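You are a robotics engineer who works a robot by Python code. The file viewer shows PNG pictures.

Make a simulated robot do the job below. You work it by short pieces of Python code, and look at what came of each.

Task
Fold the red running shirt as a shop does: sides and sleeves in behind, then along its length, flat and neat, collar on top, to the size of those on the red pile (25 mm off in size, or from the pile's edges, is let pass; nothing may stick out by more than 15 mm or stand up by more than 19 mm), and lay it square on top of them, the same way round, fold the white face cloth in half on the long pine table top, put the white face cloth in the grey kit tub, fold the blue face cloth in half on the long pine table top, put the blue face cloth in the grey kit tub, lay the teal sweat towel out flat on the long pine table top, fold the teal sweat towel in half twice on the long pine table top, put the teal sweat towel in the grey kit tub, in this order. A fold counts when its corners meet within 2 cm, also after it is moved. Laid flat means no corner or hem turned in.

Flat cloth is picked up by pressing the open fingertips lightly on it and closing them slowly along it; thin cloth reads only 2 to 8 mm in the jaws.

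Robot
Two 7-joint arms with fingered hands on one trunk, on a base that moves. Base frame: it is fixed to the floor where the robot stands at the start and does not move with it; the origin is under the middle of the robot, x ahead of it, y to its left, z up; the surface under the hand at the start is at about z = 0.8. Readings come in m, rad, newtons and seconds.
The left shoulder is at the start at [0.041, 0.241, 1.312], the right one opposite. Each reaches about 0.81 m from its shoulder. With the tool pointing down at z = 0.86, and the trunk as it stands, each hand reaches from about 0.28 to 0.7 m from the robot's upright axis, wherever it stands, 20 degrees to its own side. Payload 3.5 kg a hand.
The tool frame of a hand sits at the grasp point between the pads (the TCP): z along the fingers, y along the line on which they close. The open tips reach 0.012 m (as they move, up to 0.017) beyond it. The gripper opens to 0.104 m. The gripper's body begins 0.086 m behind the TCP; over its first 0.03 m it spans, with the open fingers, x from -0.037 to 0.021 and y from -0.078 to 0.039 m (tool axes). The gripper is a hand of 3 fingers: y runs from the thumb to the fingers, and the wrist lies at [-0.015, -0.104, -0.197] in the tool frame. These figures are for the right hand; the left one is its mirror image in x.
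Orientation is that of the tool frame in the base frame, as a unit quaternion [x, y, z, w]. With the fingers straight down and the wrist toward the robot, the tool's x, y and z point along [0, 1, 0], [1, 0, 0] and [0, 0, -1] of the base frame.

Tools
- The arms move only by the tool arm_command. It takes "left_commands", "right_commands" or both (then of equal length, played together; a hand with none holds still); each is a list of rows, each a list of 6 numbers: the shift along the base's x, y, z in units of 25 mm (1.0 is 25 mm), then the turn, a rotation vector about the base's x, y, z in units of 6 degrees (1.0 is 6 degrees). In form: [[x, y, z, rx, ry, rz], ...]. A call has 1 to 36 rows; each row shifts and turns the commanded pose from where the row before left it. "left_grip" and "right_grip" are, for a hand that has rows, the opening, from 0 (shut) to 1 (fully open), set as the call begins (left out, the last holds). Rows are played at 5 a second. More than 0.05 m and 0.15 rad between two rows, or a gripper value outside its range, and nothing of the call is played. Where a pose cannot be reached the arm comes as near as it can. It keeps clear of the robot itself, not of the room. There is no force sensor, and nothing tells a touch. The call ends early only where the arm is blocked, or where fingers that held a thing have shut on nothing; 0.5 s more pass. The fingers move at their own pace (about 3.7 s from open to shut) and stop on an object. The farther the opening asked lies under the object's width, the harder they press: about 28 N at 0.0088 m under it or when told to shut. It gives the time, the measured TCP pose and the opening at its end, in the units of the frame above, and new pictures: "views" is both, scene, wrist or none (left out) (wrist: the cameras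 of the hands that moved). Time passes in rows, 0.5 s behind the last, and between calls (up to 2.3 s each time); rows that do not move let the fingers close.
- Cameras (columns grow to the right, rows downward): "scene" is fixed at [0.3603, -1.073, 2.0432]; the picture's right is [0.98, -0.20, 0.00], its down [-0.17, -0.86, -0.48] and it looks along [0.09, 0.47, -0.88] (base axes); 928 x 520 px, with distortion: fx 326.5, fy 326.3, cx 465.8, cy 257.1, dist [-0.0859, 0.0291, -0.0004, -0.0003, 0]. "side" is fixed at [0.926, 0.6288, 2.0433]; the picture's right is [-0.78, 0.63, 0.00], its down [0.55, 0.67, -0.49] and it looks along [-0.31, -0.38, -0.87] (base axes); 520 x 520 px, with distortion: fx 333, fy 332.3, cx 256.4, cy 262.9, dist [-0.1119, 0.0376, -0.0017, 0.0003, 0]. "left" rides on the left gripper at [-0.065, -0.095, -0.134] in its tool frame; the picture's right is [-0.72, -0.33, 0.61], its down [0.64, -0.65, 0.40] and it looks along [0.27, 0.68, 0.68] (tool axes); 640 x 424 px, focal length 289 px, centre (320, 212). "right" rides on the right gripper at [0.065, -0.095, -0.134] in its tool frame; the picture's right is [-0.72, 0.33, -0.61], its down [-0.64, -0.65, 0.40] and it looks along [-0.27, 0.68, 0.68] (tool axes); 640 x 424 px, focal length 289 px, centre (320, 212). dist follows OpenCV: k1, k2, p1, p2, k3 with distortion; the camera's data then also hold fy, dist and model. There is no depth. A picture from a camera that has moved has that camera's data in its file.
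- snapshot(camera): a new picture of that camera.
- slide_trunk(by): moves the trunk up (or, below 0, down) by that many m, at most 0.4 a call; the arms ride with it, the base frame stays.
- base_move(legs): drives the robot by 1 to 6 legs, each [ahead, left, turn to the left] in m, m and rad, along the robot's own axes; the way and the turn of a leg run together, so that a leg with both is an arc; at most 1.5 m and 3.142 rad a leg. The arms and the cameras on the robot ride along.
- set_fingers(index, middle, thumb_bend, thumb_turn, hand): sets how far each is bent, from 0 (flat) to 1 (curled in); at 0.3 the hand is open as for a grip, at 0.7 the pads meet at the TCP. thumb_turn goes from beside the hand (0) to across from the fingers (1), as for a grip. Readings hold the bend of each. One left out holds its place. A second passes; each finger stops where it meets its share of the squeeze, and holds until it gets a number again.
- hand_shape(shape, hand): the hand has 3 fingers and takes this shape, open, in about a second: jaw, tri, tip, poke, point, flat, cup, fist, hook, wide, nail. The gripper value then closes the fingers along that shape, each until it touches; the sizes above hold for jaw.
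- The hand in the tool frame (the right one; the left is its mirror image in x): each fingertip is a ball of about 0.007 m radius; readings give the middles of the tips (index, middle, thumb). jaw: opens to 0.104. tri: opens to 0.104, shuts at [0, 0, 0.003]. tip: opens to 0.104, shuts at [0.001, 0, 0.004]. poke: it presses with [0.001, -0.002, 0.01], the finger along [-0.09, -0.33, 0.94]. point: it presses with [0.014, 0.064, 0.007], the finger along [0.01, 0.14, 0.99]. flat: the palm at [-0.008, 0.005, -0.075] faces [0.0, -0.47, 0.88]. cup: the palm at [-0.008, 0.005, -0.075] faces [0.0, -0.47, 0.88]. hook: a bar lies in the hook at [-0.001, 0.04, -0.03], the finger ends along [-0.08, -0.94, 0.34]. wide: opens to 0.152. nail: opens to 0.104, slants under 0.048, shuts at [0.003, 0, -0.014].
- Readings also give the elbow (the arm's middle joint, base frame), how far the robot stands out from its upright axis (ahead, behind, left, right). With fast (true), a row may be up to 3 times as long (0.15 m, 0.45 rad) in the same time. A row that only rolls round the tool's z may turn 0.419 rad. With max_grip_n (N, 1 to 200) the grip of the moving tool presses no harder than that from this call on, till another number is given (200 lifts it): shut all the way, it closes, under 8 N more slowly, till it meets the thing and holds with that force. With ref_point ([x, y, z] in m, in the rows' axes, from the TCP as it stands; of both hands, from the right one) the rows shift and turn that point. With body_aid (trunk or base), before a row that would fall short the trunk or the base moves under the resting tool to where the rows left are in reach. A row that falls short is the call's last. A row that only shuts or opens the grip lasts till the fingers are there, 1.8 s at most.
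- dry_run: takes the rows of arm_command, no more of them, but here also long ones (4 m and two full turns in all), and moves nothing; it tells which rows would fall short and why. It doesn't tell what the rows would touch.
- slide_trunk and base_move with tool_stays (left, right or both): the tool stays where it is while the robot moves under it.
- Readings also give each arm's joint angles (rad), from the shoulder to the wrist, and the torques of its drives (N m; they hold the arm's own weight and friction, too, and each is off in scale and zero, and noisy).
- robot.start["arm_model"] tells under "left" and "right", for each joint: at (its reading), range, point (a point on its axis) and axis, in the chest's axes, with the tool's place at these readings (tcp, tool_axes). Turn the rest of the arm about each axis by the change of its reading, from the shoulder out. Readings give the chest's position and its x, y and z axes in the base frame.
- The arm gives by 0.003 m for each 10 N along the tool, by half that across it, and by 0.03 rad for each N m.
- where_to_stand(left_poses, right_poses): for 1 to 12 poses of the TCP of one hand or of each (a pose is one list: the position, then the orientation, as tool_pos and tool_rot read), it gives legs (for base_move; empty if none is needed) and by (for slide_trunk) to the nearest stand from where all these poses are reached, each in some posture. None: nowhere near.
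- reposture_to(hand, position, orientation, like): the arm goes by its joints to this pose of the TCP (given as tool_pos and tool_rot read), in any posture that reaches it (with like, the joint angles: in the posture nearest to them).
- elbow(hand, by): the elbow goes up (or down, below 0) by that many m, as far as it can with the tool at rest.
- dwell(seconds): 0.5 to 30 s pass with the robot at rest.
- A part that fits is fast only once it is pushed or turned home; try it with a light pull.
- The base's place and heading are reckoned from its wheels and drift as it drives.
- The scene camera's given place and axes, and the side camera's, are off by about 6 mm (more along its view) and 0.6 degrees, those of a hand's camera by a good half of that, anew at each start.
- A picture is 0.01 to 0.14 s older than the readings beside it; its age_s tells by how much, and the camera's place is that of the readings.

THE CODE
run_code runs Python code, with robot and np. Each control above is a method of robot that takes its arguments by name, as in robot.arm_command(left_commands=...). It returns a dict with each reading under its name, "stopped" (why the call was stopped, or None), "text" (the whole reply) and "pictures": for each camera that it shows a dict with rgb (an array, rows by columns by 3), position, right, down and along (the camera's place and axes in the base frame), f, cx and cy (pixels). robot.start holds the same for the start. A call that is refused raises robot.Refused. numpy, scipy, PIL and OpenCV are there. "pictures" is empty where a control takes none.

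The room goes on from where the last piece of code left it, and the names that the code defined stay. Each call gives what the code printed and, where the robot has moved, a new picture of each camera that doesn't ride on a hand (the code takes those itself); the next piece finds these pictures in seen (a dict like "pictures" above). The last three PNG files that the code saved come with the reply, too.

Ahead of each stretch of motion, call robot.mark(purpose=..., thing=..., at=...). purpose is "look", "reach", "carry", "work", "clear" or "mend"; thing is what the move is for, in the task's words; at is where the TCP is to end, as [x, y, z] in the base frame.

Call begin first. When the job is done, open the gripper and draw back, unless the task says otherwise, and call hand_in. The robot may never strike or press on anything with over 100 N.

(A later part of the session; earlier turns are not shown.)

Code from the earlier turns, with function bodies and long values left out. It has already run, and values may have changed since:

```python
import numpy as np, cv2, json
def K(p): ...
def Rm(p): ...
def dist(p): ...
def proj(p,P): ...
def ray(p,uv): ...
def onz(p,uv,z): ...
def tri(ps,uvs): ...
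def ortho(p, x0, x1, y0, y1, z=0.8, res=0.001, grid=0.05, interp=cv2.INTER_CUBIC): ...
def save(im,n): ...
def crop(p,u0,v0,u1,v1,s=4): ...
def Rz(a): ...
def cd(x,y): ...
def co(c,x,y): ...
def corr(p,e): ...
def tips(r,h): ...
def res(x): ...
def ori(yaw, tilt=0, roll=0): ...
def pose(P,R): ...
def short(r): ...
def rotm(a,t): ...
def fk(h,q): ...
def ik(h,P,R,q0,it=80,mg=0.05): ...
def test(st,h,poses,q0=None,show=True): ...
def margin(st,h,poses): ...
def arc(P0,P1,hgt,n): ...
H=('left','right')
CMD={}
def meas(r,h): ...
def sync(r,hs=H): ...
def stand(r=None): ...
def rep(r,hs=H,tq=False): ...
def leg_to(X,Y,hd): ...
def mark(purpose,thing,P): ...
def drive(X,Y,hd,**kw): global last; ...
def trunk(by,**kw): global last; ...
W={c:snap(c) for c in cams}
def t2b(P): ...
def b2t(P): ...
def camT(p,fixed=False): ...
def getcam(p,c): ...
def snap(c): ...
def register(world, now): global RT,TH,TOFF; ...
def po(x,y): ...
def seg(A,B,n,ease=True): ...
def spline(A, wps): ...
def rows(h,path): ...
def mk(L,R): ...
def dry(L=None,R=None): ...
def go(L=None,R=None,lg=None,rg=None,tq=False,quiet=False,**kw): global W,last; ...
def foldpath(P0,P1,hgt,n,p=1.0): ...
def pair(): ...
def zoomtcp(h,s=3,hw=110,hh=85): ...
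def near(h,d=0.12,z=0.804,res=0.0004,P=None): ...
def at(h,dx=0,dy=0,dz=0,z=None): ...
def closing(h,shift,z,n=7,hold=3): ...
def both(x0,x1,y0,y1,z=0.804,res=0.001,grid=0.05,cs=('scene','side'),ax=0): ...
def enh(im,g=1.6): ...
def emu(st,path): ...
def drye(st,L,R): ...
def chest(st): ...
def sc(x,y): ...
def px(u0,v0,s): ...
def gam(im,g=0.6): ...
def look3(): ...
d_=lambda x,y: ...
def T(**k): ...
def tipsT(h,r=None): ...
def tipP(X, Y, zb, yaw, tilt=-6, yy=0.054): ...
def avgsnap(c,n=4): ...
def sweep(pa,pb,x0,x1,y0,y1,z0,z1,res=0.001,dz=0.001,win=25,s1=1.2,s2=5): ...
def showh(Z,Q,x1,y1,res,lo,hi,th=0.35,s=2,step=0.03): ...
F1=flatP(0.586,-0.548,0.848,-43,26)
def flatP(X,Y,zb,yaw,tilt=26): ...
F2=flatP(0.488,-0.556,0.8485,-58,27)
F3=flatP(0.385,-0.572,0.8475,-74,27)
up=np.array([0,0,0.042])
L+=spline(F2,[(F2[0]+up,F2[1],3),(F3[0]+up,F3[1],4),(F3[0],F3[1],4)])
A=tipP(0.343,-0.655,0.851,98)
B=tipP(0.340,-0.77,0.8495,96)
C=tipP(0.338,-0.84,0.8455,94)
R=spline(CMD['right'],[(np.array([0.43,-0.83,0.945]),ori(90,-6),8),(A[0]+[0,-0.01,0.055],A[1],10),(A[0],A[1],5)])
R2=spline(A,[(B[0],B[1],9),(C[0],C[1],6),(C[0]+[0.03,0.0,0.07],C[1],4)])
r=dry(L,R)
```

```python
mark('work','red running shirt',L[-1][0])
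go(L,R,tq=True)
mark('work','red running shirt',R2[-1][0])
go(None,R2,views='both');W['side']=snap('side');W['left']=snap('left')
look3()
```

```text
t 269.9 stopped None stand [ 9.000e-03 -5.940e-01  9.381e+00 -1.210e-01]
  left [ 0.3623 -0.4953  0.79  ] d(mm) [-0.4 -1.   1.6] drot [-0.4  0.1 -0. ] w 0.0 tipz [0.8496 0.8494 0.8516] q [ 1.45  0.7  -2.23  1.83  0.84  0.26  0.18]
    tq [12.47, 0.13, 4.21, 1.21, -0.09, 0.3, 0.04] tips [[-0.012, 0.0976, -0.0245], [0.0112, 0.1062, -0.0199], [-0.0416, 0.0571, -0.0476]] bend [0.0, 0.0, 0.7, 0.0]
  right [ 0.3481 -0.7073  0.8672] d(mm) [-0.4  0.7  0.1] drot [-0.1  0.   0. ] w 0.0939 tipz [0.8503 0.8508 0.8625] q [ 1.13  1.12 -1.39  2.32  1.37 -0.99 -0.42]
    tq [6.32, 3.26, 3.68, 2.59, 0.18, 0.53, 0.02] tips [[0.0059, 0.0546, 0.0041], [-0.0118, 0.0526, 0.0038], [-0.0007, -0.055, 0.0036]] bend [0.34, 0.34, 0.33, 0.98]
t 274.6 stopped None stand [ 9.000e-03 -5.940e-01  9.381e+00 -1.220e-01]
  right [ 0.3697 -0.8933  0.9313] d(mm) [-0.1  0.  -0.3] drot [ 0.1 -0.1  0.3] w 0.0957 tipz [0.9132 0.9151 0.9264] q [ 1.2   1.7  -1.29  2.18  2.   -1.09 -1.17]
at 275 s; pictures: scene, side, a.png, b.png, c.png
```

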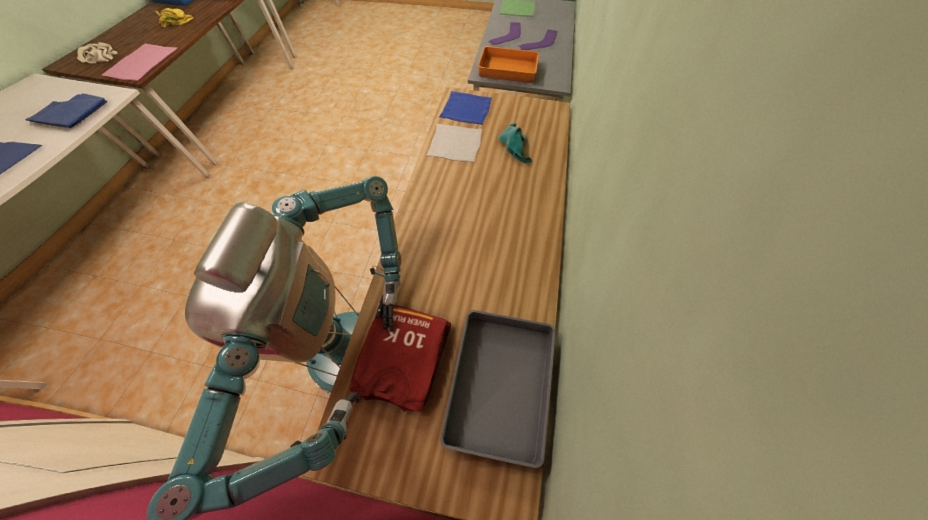

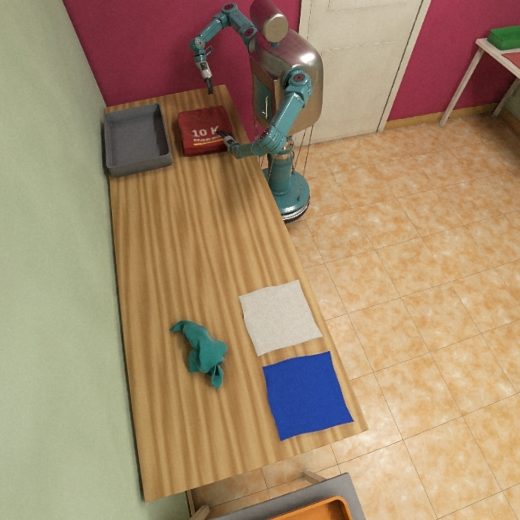

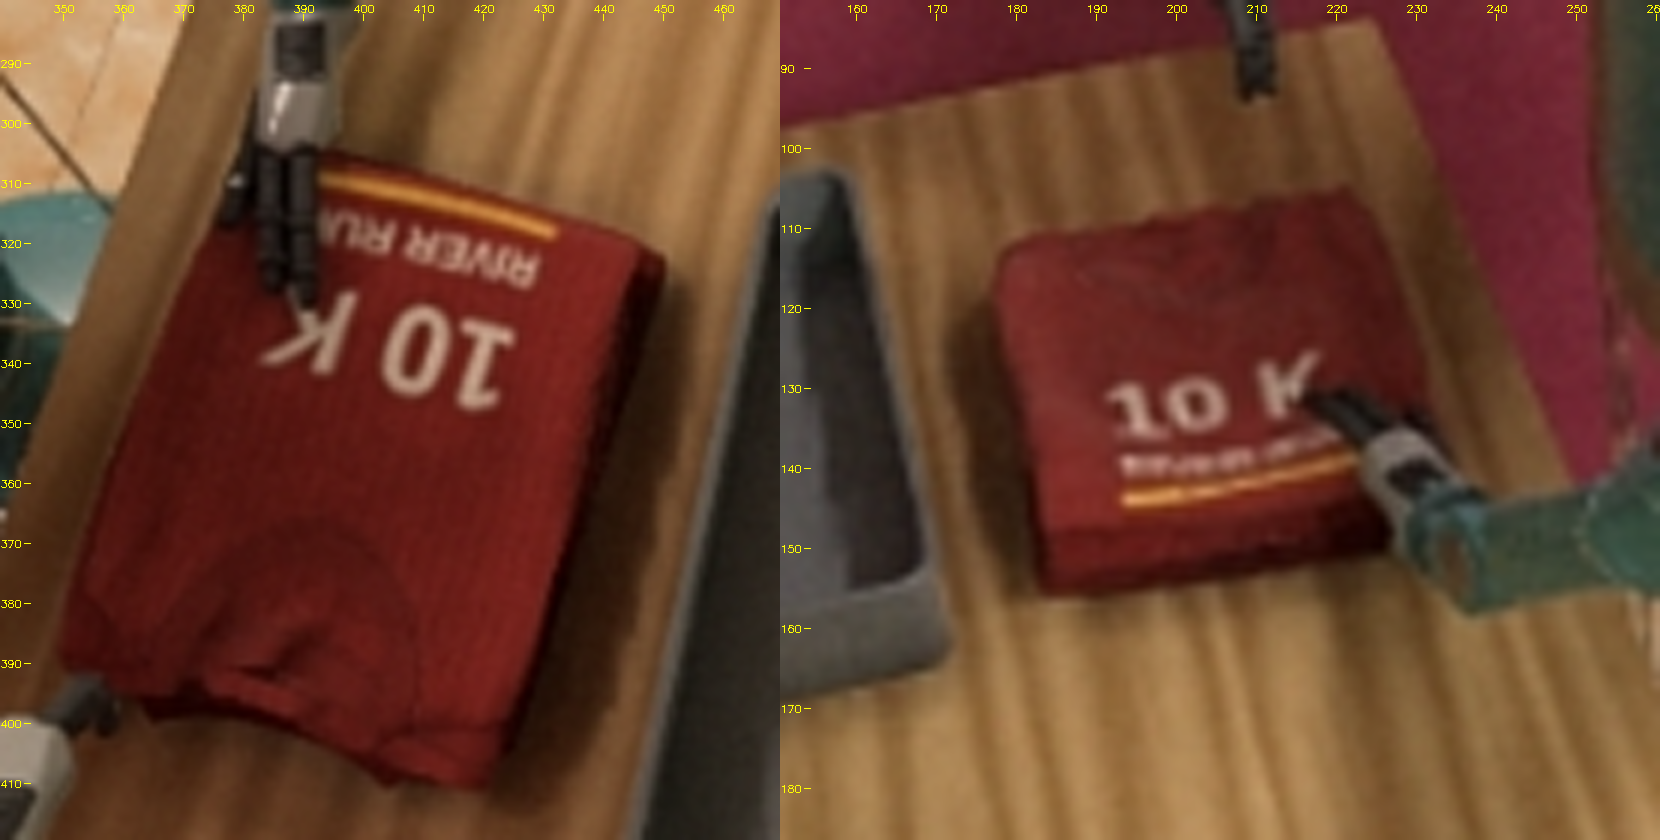

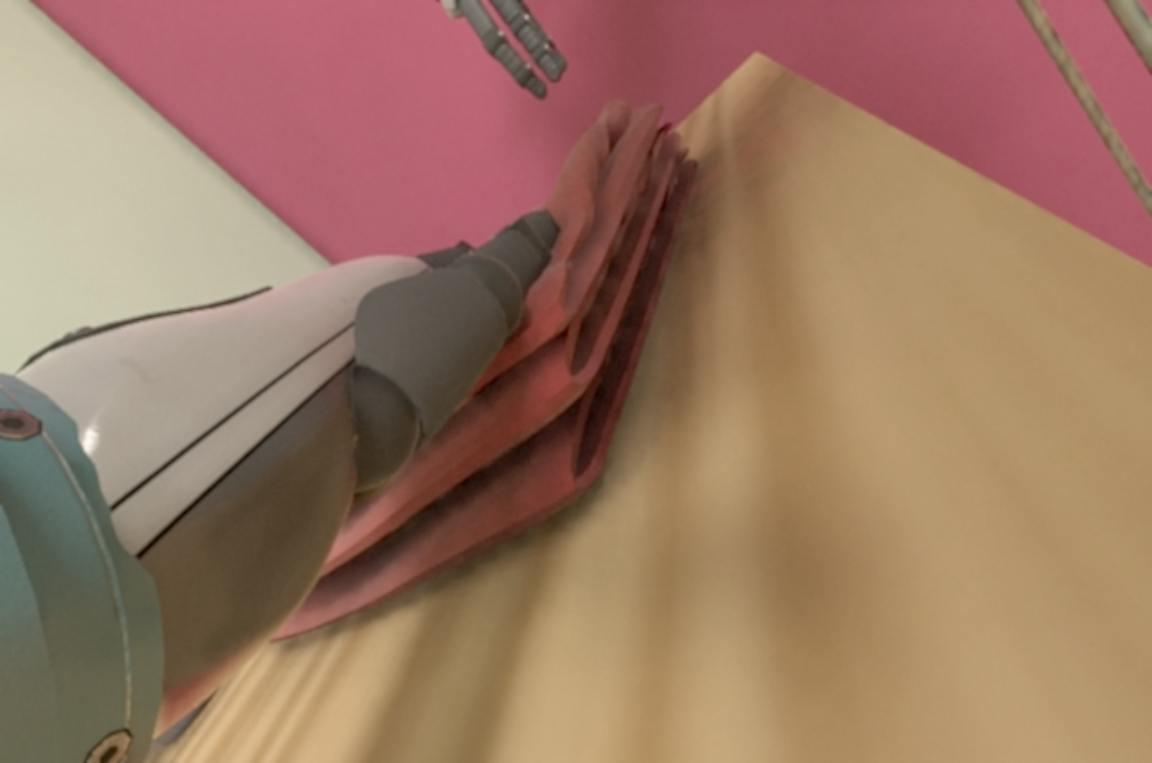

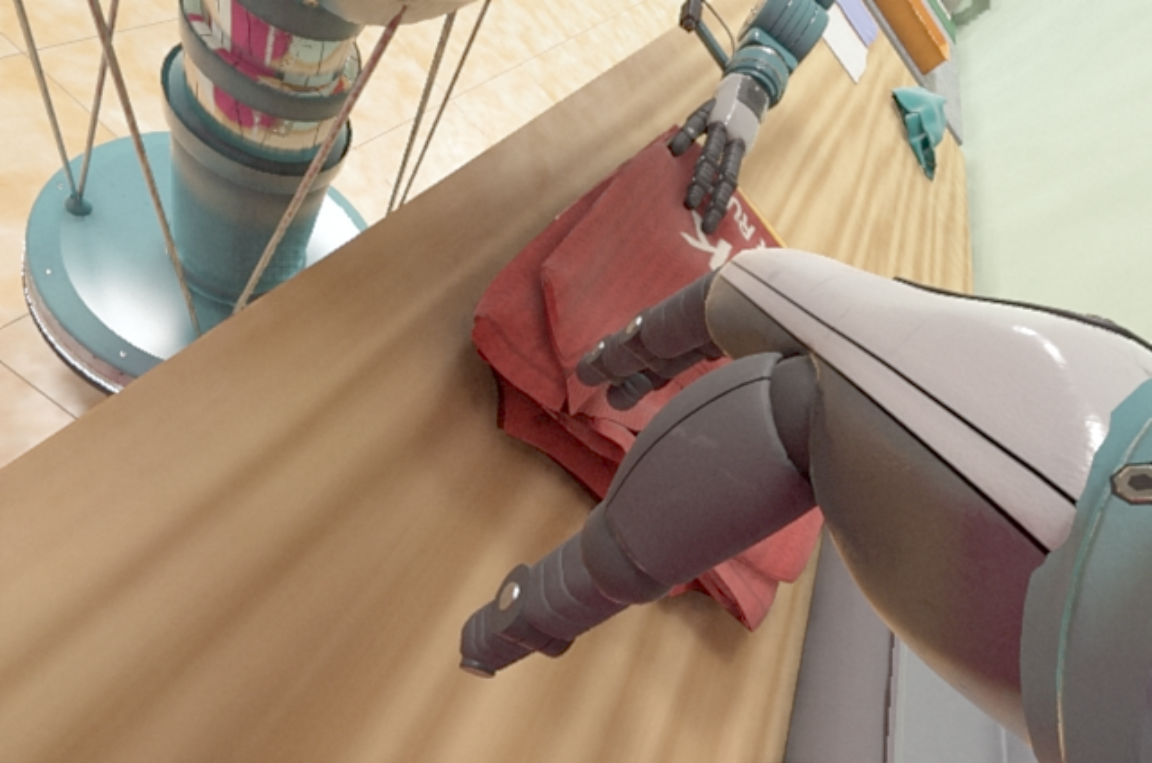

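```python
Ra=avgsnap('right')
R=seg(CMD['right'],(np.array([0.47,-0.82,0.935]),ori(88,-6)),6)
mark('reach','red running shirt',R[-1][0])
go(None,R,views='both')
Rb=avgsnap('right')
Z,Q=sweep(Ra,Rb,0.28,0.63,-0.87,-0.60,0.825,0.89,res=0.0007,win=18)
save(showh(Z,Q,0.63,-0.60,0.0007,0.835,0.88,th=0.4,s=2,step=0.02),'a')
save(cv2.resize(gam(Rb['rgb']),None,fx=1.8,fy=1.8),'b')
save(gam(ortho(Rb,0.28,0.63,-0.87,-0.60,z=0.855,res=0.00035,grid=0.02)),'c')
```

```text
t 276.4 stopped None stand [ 9.000e-03 -5.940e-01  9.381e+00 -1.220e-01]
  right [ 0.4693 -0.8198  0.9343] d(mm) [-0.7  0.2 -0.7] drot [0.1 0.  0.2] w 0.0957 tipz [0.9163 0.9181 0.9293] q [ 1.26  1.28 -1.2   1.92  1.83 -1.17 -0.84]
code79:6: RuntimeWarning: invalid value encountered in power
  def gam(im,g=0.6): return (255*(im/255.)**g).astype(np.uint8)
code79:6: RuntimeWarning: invalid value encountered in cast
  def gam(im,g=0.6): return (255*(im/255.)**g).astype(np.uint8)
at 277 s; pictures: scene, side, a.png, b.png, c.png
```

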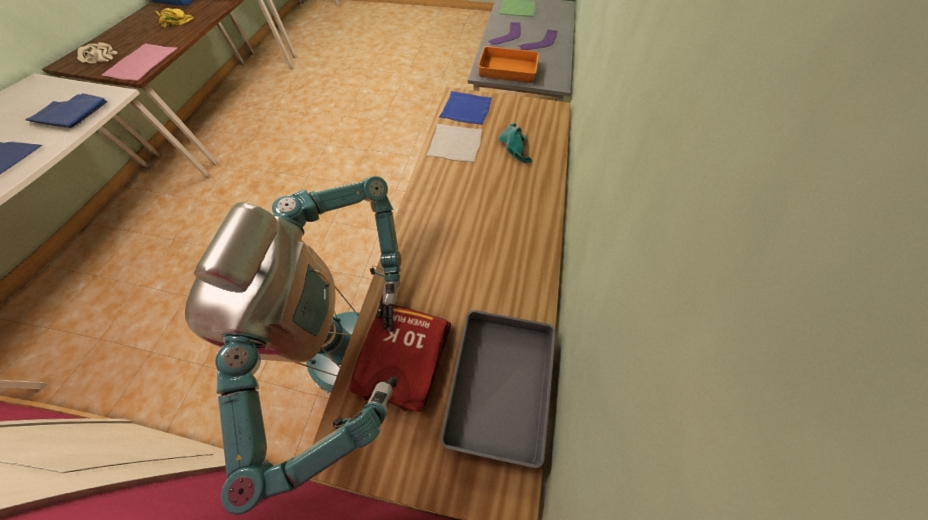

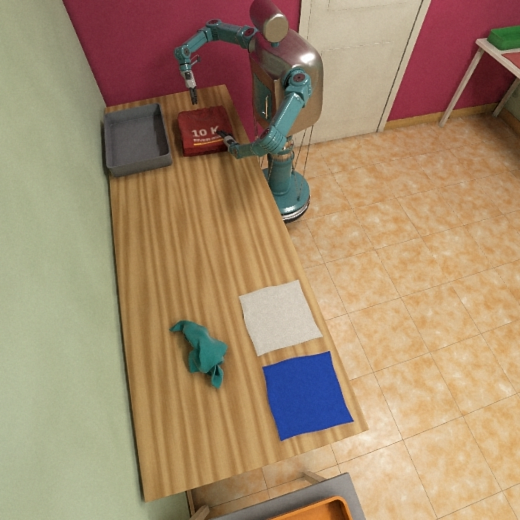

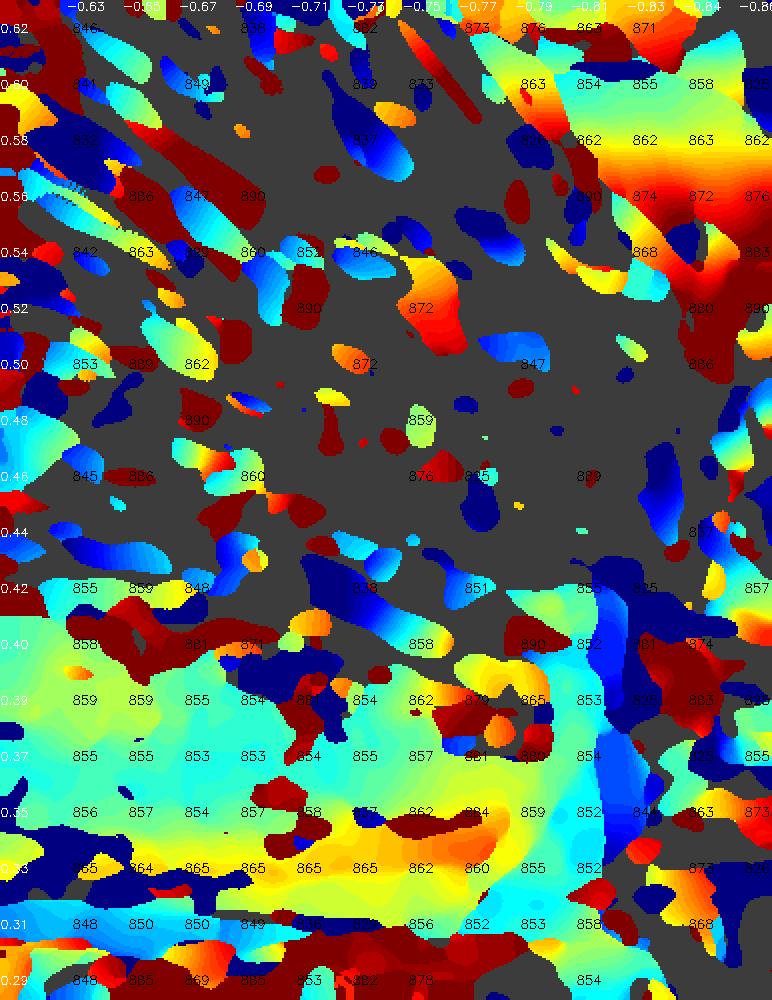

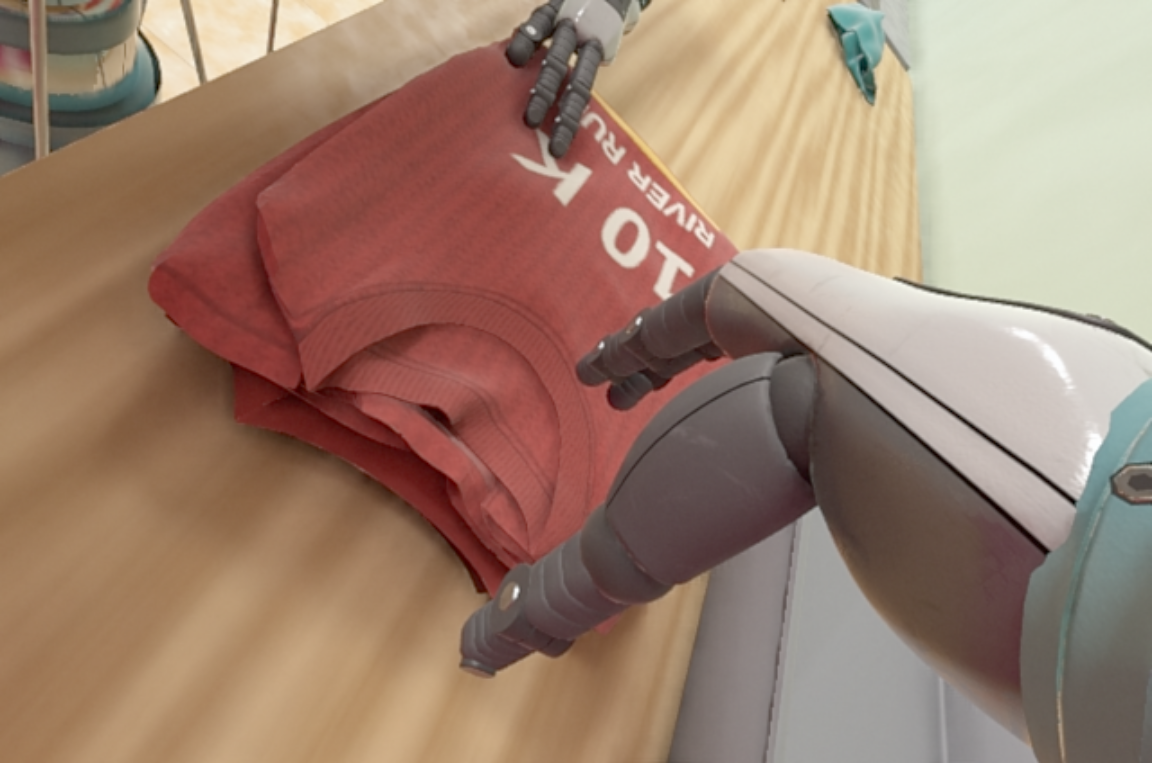

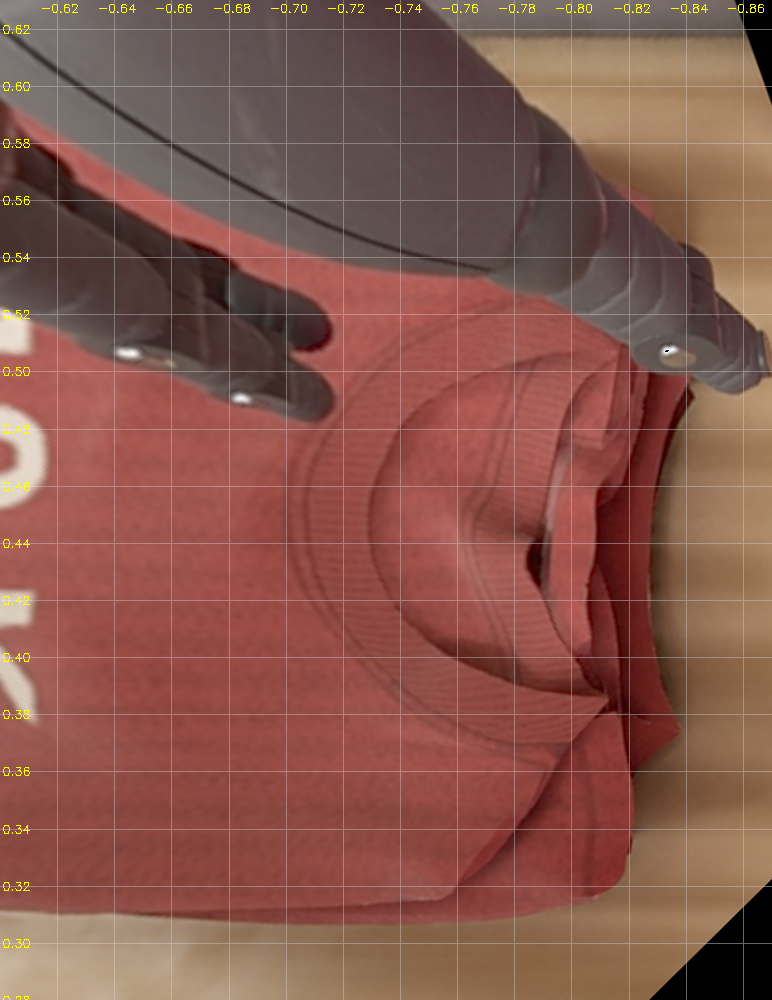

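```python
L=spline(CMD['left'],[(CMD['left'][0]+[0,0,0.05],CMD['left'][1],3),(np.array([0.46,-0.50,0.965]),ori(-68,2),7)])
r=dry(L,None)
if 'fall short' not in r['text']:
    mark('clear','red running shirt',L[-1][0])
    go(L,None,views='both');W['side']=snap('side')
    A2={c:avgsnap(c) for c in H}
    gam=lambda im,g=0.6:(255*(np.clip(im,0,255)/255.)**g).astype(np.uint8)
    Z,Q=sweep(A2['left'],A2['right'],0.28,0.63,-0.86,-0.43,0.835,0.89)
    save(showh(Z,Q,0.63,-0.43,0.001,0.84,0.89,step=0.02,s=3),'a')
    save(np.hstack([gam(A2[c]['rgb']) for c in H]),'b')
    save(np.hstack([gam(ortho(A2[c],0.27,0.64,-0.87,-0.43,z=0.855,res=0.0005,grid=0.02)) for c in ('left','right')]),'c')
```

```text
every row is in reach
left fingertips at the last pose, as now bent (base frame): [[0.212, -0.733, 0.993], [0.235, -0.743, 0.989], [0.188, -0.693, 1.014]]
t 279.9 stopped None stand [ 9.000e-03 -5.940e-01  9.381e+00 -1.220e-01]
  left [ 0.4598 -0.5005  0.9651] d(mm) [-0.2 -0.5  0.1] drot [ 0.  -0.2 -0.1] w 0.0 tipz [0.9865 0.9811 1.0074] q [ 2.36  0.22 -2.55  1.84  0.2   0.24  1.75]
at 280 s; pictures: scene, side, a.png, b.png, c.png
```

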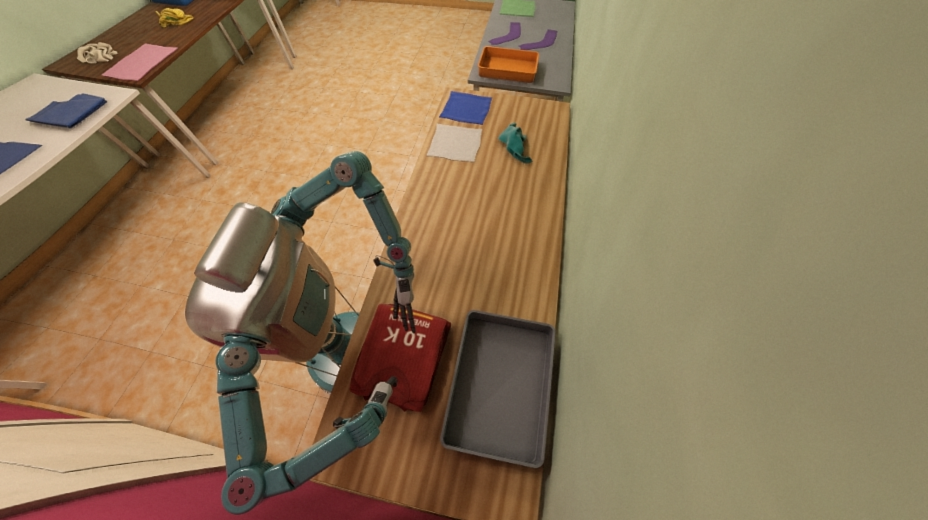

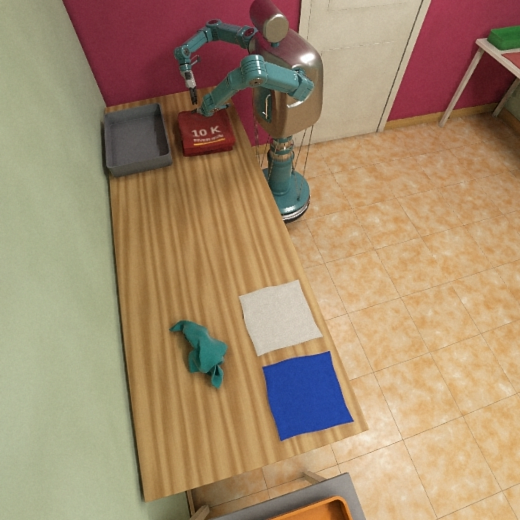

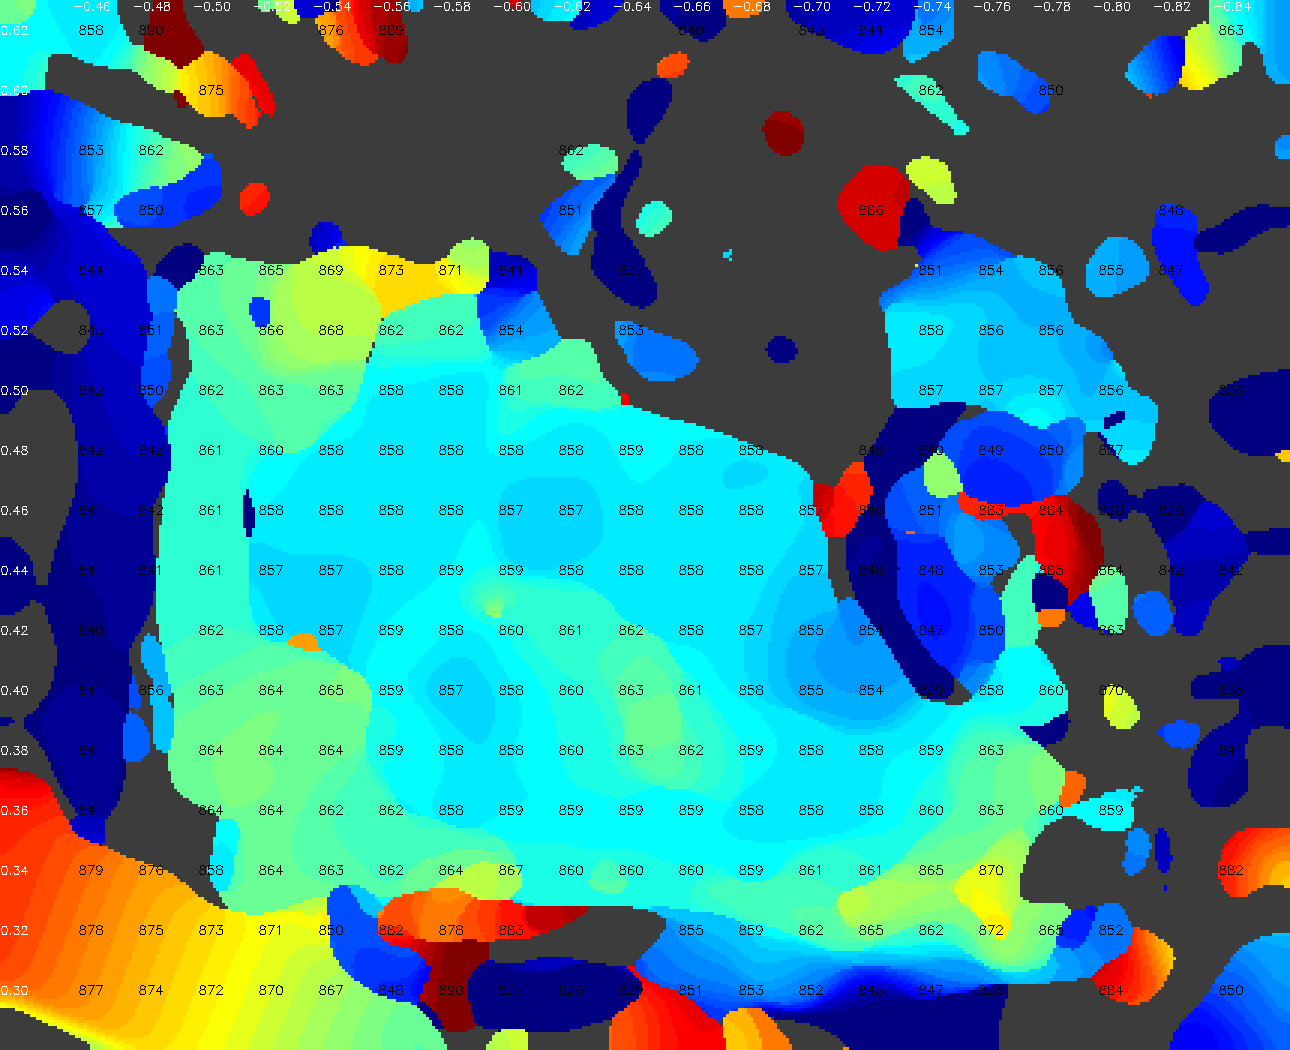

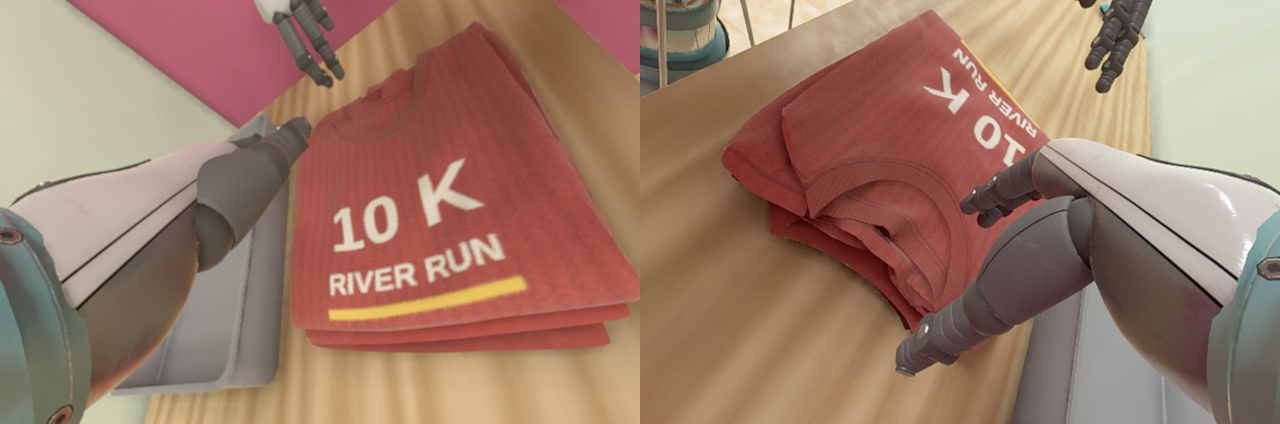

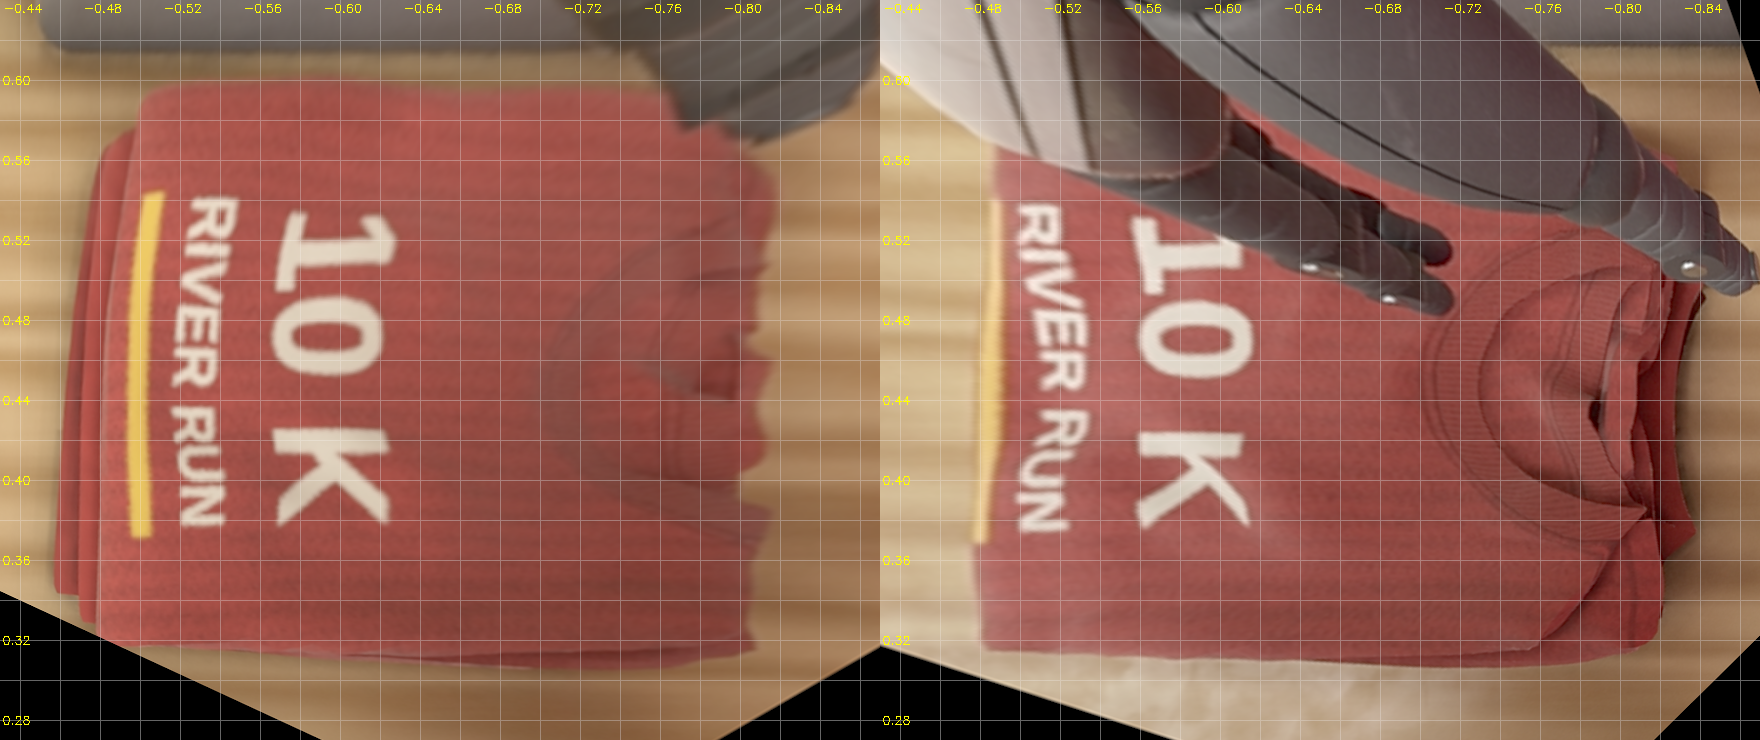

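```python
F4=flatP(0.583,-0.612,0.8478,-57,26)
L=spline(CMD['left'],[(F4[0]+up,F4[1],8),(F4[0],F4[1],4)])
A=tipP(0.334,-0.757,0.8468,96)
R=spline(CMD['right'],[(A[0]+[0,0,0.045],A[1],8),(A[0],A[1],4)])
print(margin(stand(),'left',L),margin(stand(),'right',R))
r=dry(L,R)
if 'fall short' not in r['text']:
    mark('work','red running shirt',L[-1][0])
    go(L,R,tq=True,views='both');W['side']=snap('side');look3()
```

```text
0.08437922525840869 0.013959138826832862
every row is in reach
left fingertips at the last pose, as now bent (base frame): [[0.283, -0.783, 0.855], [0.308, -0.79, 0.854], [0.248, -0.745, 0.857]]
right fingertips at the last pose, as now bent (base frame): [[0.003, -0.826, 0.852], [0.02, -0.83, 0.853], [-0.02, -0.931, 0.865]]
t 282.8 stopped None stand [ 9.000e-03 -5.940e-01  9.381e+00 -1.220e-01]
  left [ 0.538  -0.544   0.7908] d(mm) [-0.4 -0.8  0.7] drot [ 0.  -0.4 -0.2] w 0.0 tipz [0.8505 0.8489 0.8514] q [ 1.28  0.39 -1.83  1.31 -0.07  0.1   1.27]
    tq [15.99, -0.33, 5.01, 1.0, -0.12, 0.2, 0.02] tips [[-0.0118, 0.0973, -0.0266], [0.0109, 0.1065, -0.0202], [-0.04, 0.0574, -0.0474]] bend [0.0, 0.0, 0.7, 0.0]
  right [ 0.3369 -0.809   0.864 ] d(mm) [-0.7  1.3  1.1] drot [ 0.6 -0.1  0.1] w 0.0952 tipz [0.8463 0.8478 0.8586] q [ 1.    1.5  -1.32  2.34  1.62 -0.85 -0.83]
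    tq [2.78, 5.38, 2.47, 0.87, -0.06, 0.03, -0.07] tips [[0.007, 0.0514, 0.0059], [-0.0113, 0.0532, 0.0042], [-0.0007, -0.055, 0.0036]] bend [0.34, 0.35, 0.33, 0.98]
at 284 s; pictures: scene, side, a.png, b.png, c.png
```

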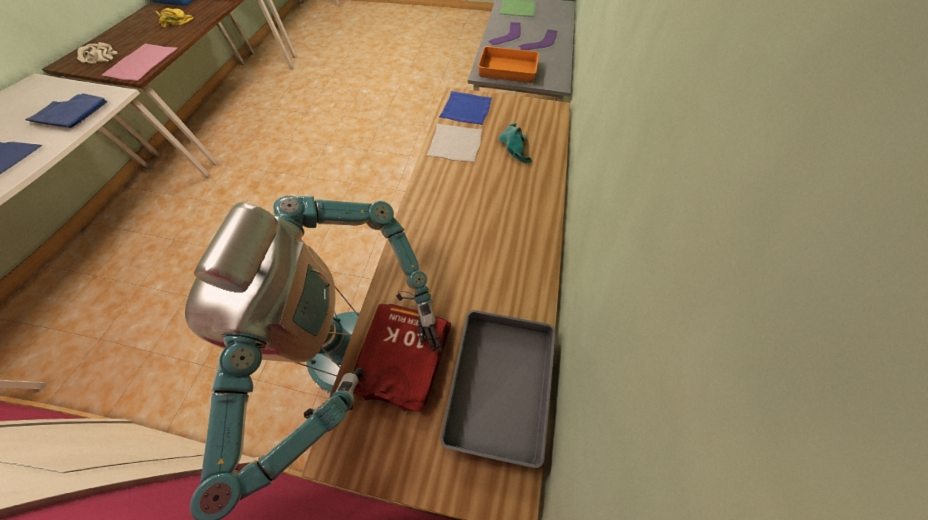

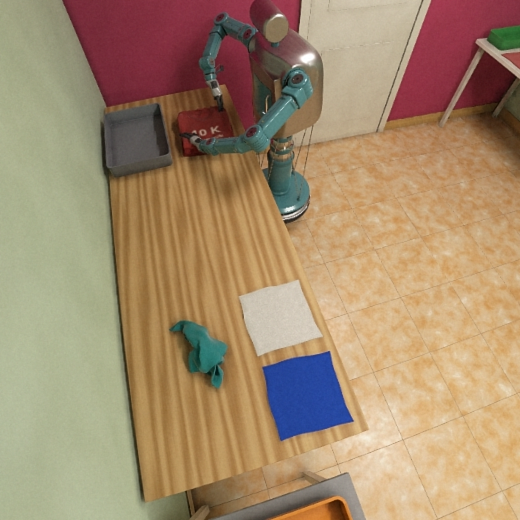

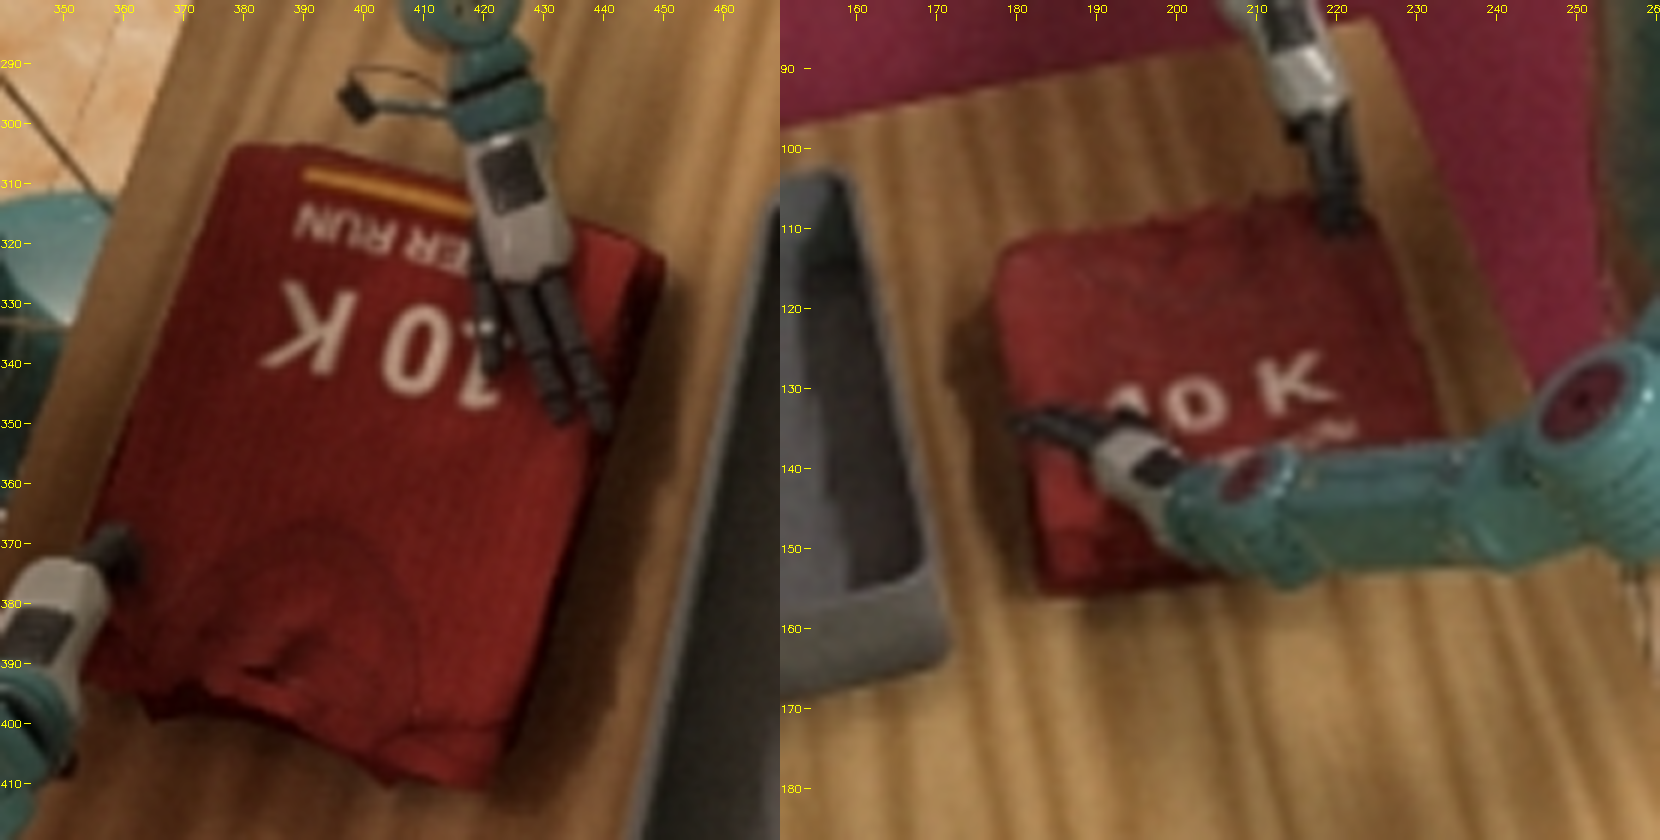

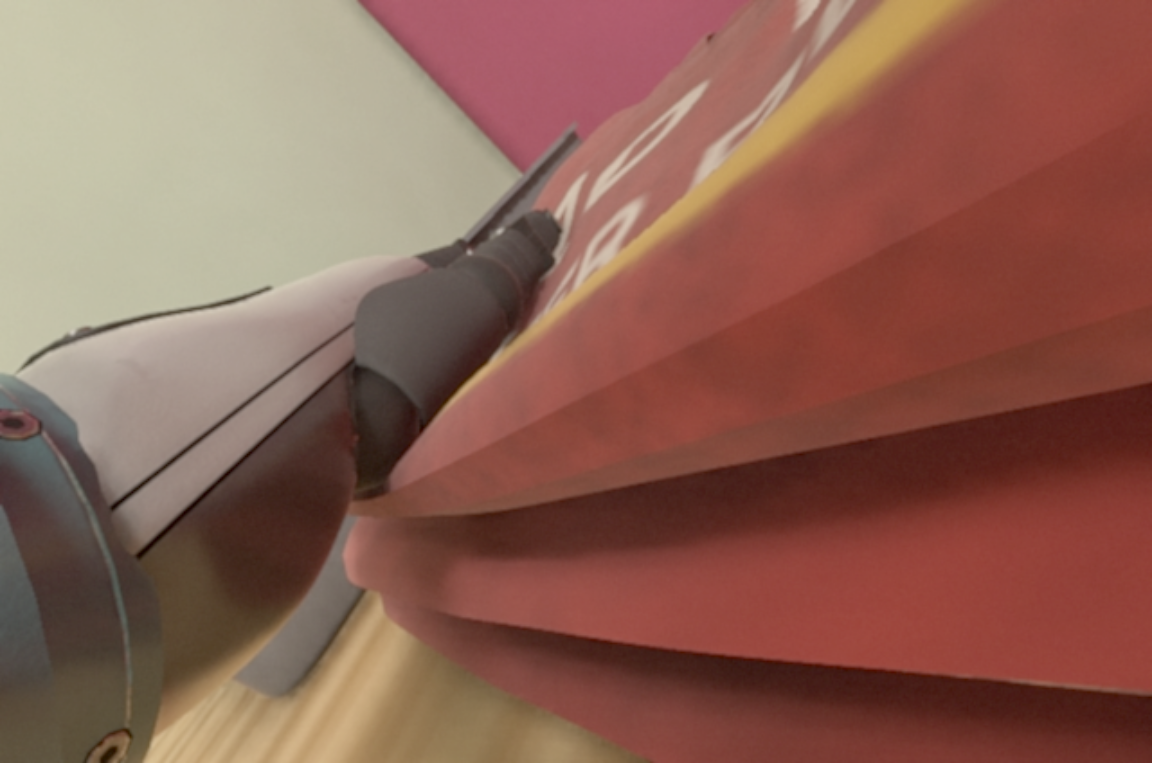

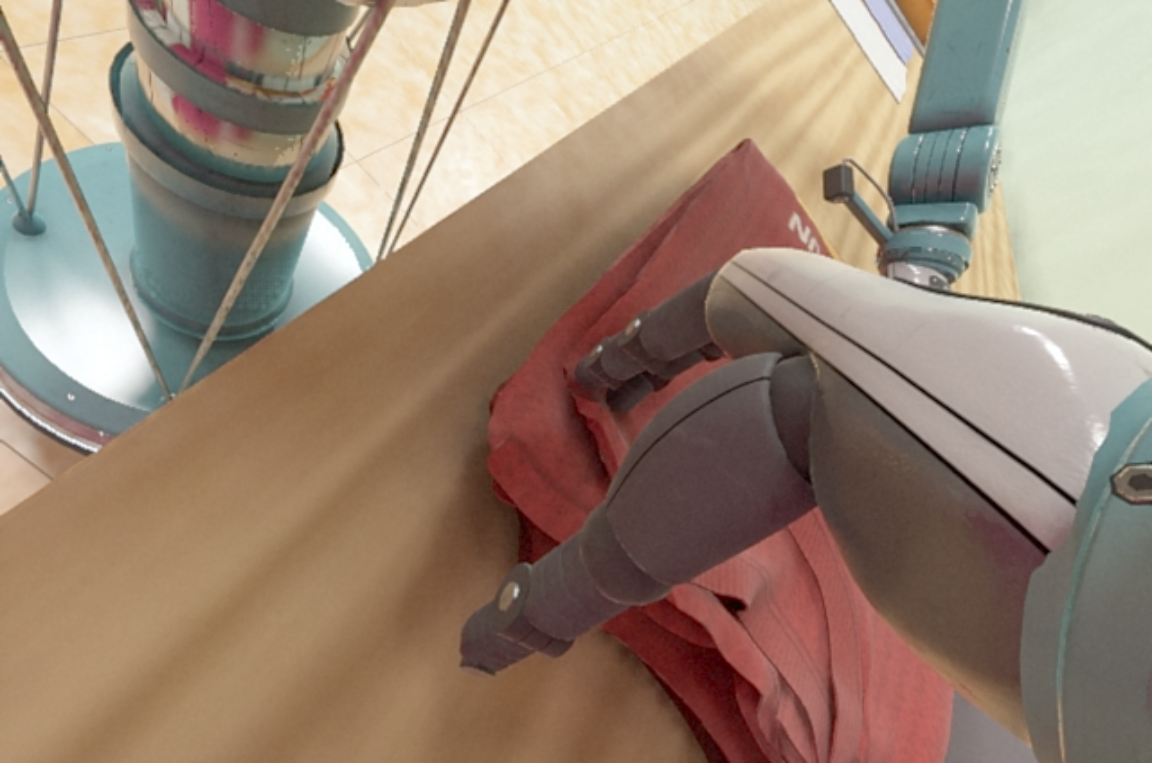

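```python
L=spline(CMD['left'],[(CMD['left'][0]+[0,0,0.05],CMD['left'][1],3),(np.array([0.445,-0.43,0.985]),ori(-12,0),11)])
R=spline(CMD['right'],[(CMD['right'][0]+[0.005,0,0.05],CMD['right'][1],3),(np.array([0.44,-0.81,0.97]),ori(62,-2),5),(np.array([0.49,-0.76,0.985]),ori(22,0),6)])
print(margin(stand(),'left',L),margin(stand(),'right',R))
r=dry(L,R)
if 'fall short' not in r['text']:
    mark('clear','red running shirt',L[-1][0])
    go(L,R,views='both');W['side']=snap('side')
    A3={c:avgsnap(c) for c in H}
    Z,Q=sweep(A3['left'],A3['right'],0.28,0.63,-0.86,-0.43,0.835,0.89)
    save(showh(Z,Q,0.63,-0.43,0.001,0.84,0.89,step=0.02,s=3),'a')
    save(np.hstack([gam(A3[c]['rgb']) for c in H]),'b')
    save(np.hstack([gam(ortho(A3[c],0.27,0.64,-0.87,-0.43,z=0.855,res=0.0005,grid=0.02)) for c in ('left','right')]),'c')
```

```text
0.05808076469656598 0.015305928132637314
every row is in reach
left fingertips at the last pose, as now bent (base frame): [[0.31, -0.631, 1.01], [0.331, -0.618, 1.005], [0.265, -0.629, 1.032]]
right fingertips at the last pose, as now bent (base frame): [[0.209, -0.883, 0.98], [0.21, -0.9, 0.981], [0.101, -0.889, 0.982]]
t 289.6 stopped None stand [ 9.000e-03 -5.940e-01  9.381e+00 -1.220e-01]
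  left [ 0.4444 -0.4305  0.9852] d(mm) [-0.6 -0.5  0.2] drot [ 0.3 -0.2 -0.2] w 0.0 tipz [1.0026 0.999  1.0255] q [ 2.23  0.58 -2.17  2.21  1.02 -0.9   1.5 ]
  right [ 0.4898 -0.7594  0.9843] d(mm) [-0.2  0.6 -0.7] drot [ 0.1 -0.2 -0.1] w 0.0962 tipz [0.9739 0.9739 0.9746] q [ 1.34  1.21 -1.18  2.33  1.   -1.28  0.92]
at 290 s; pictures: scene, side, a.png, b.png, c.png
```

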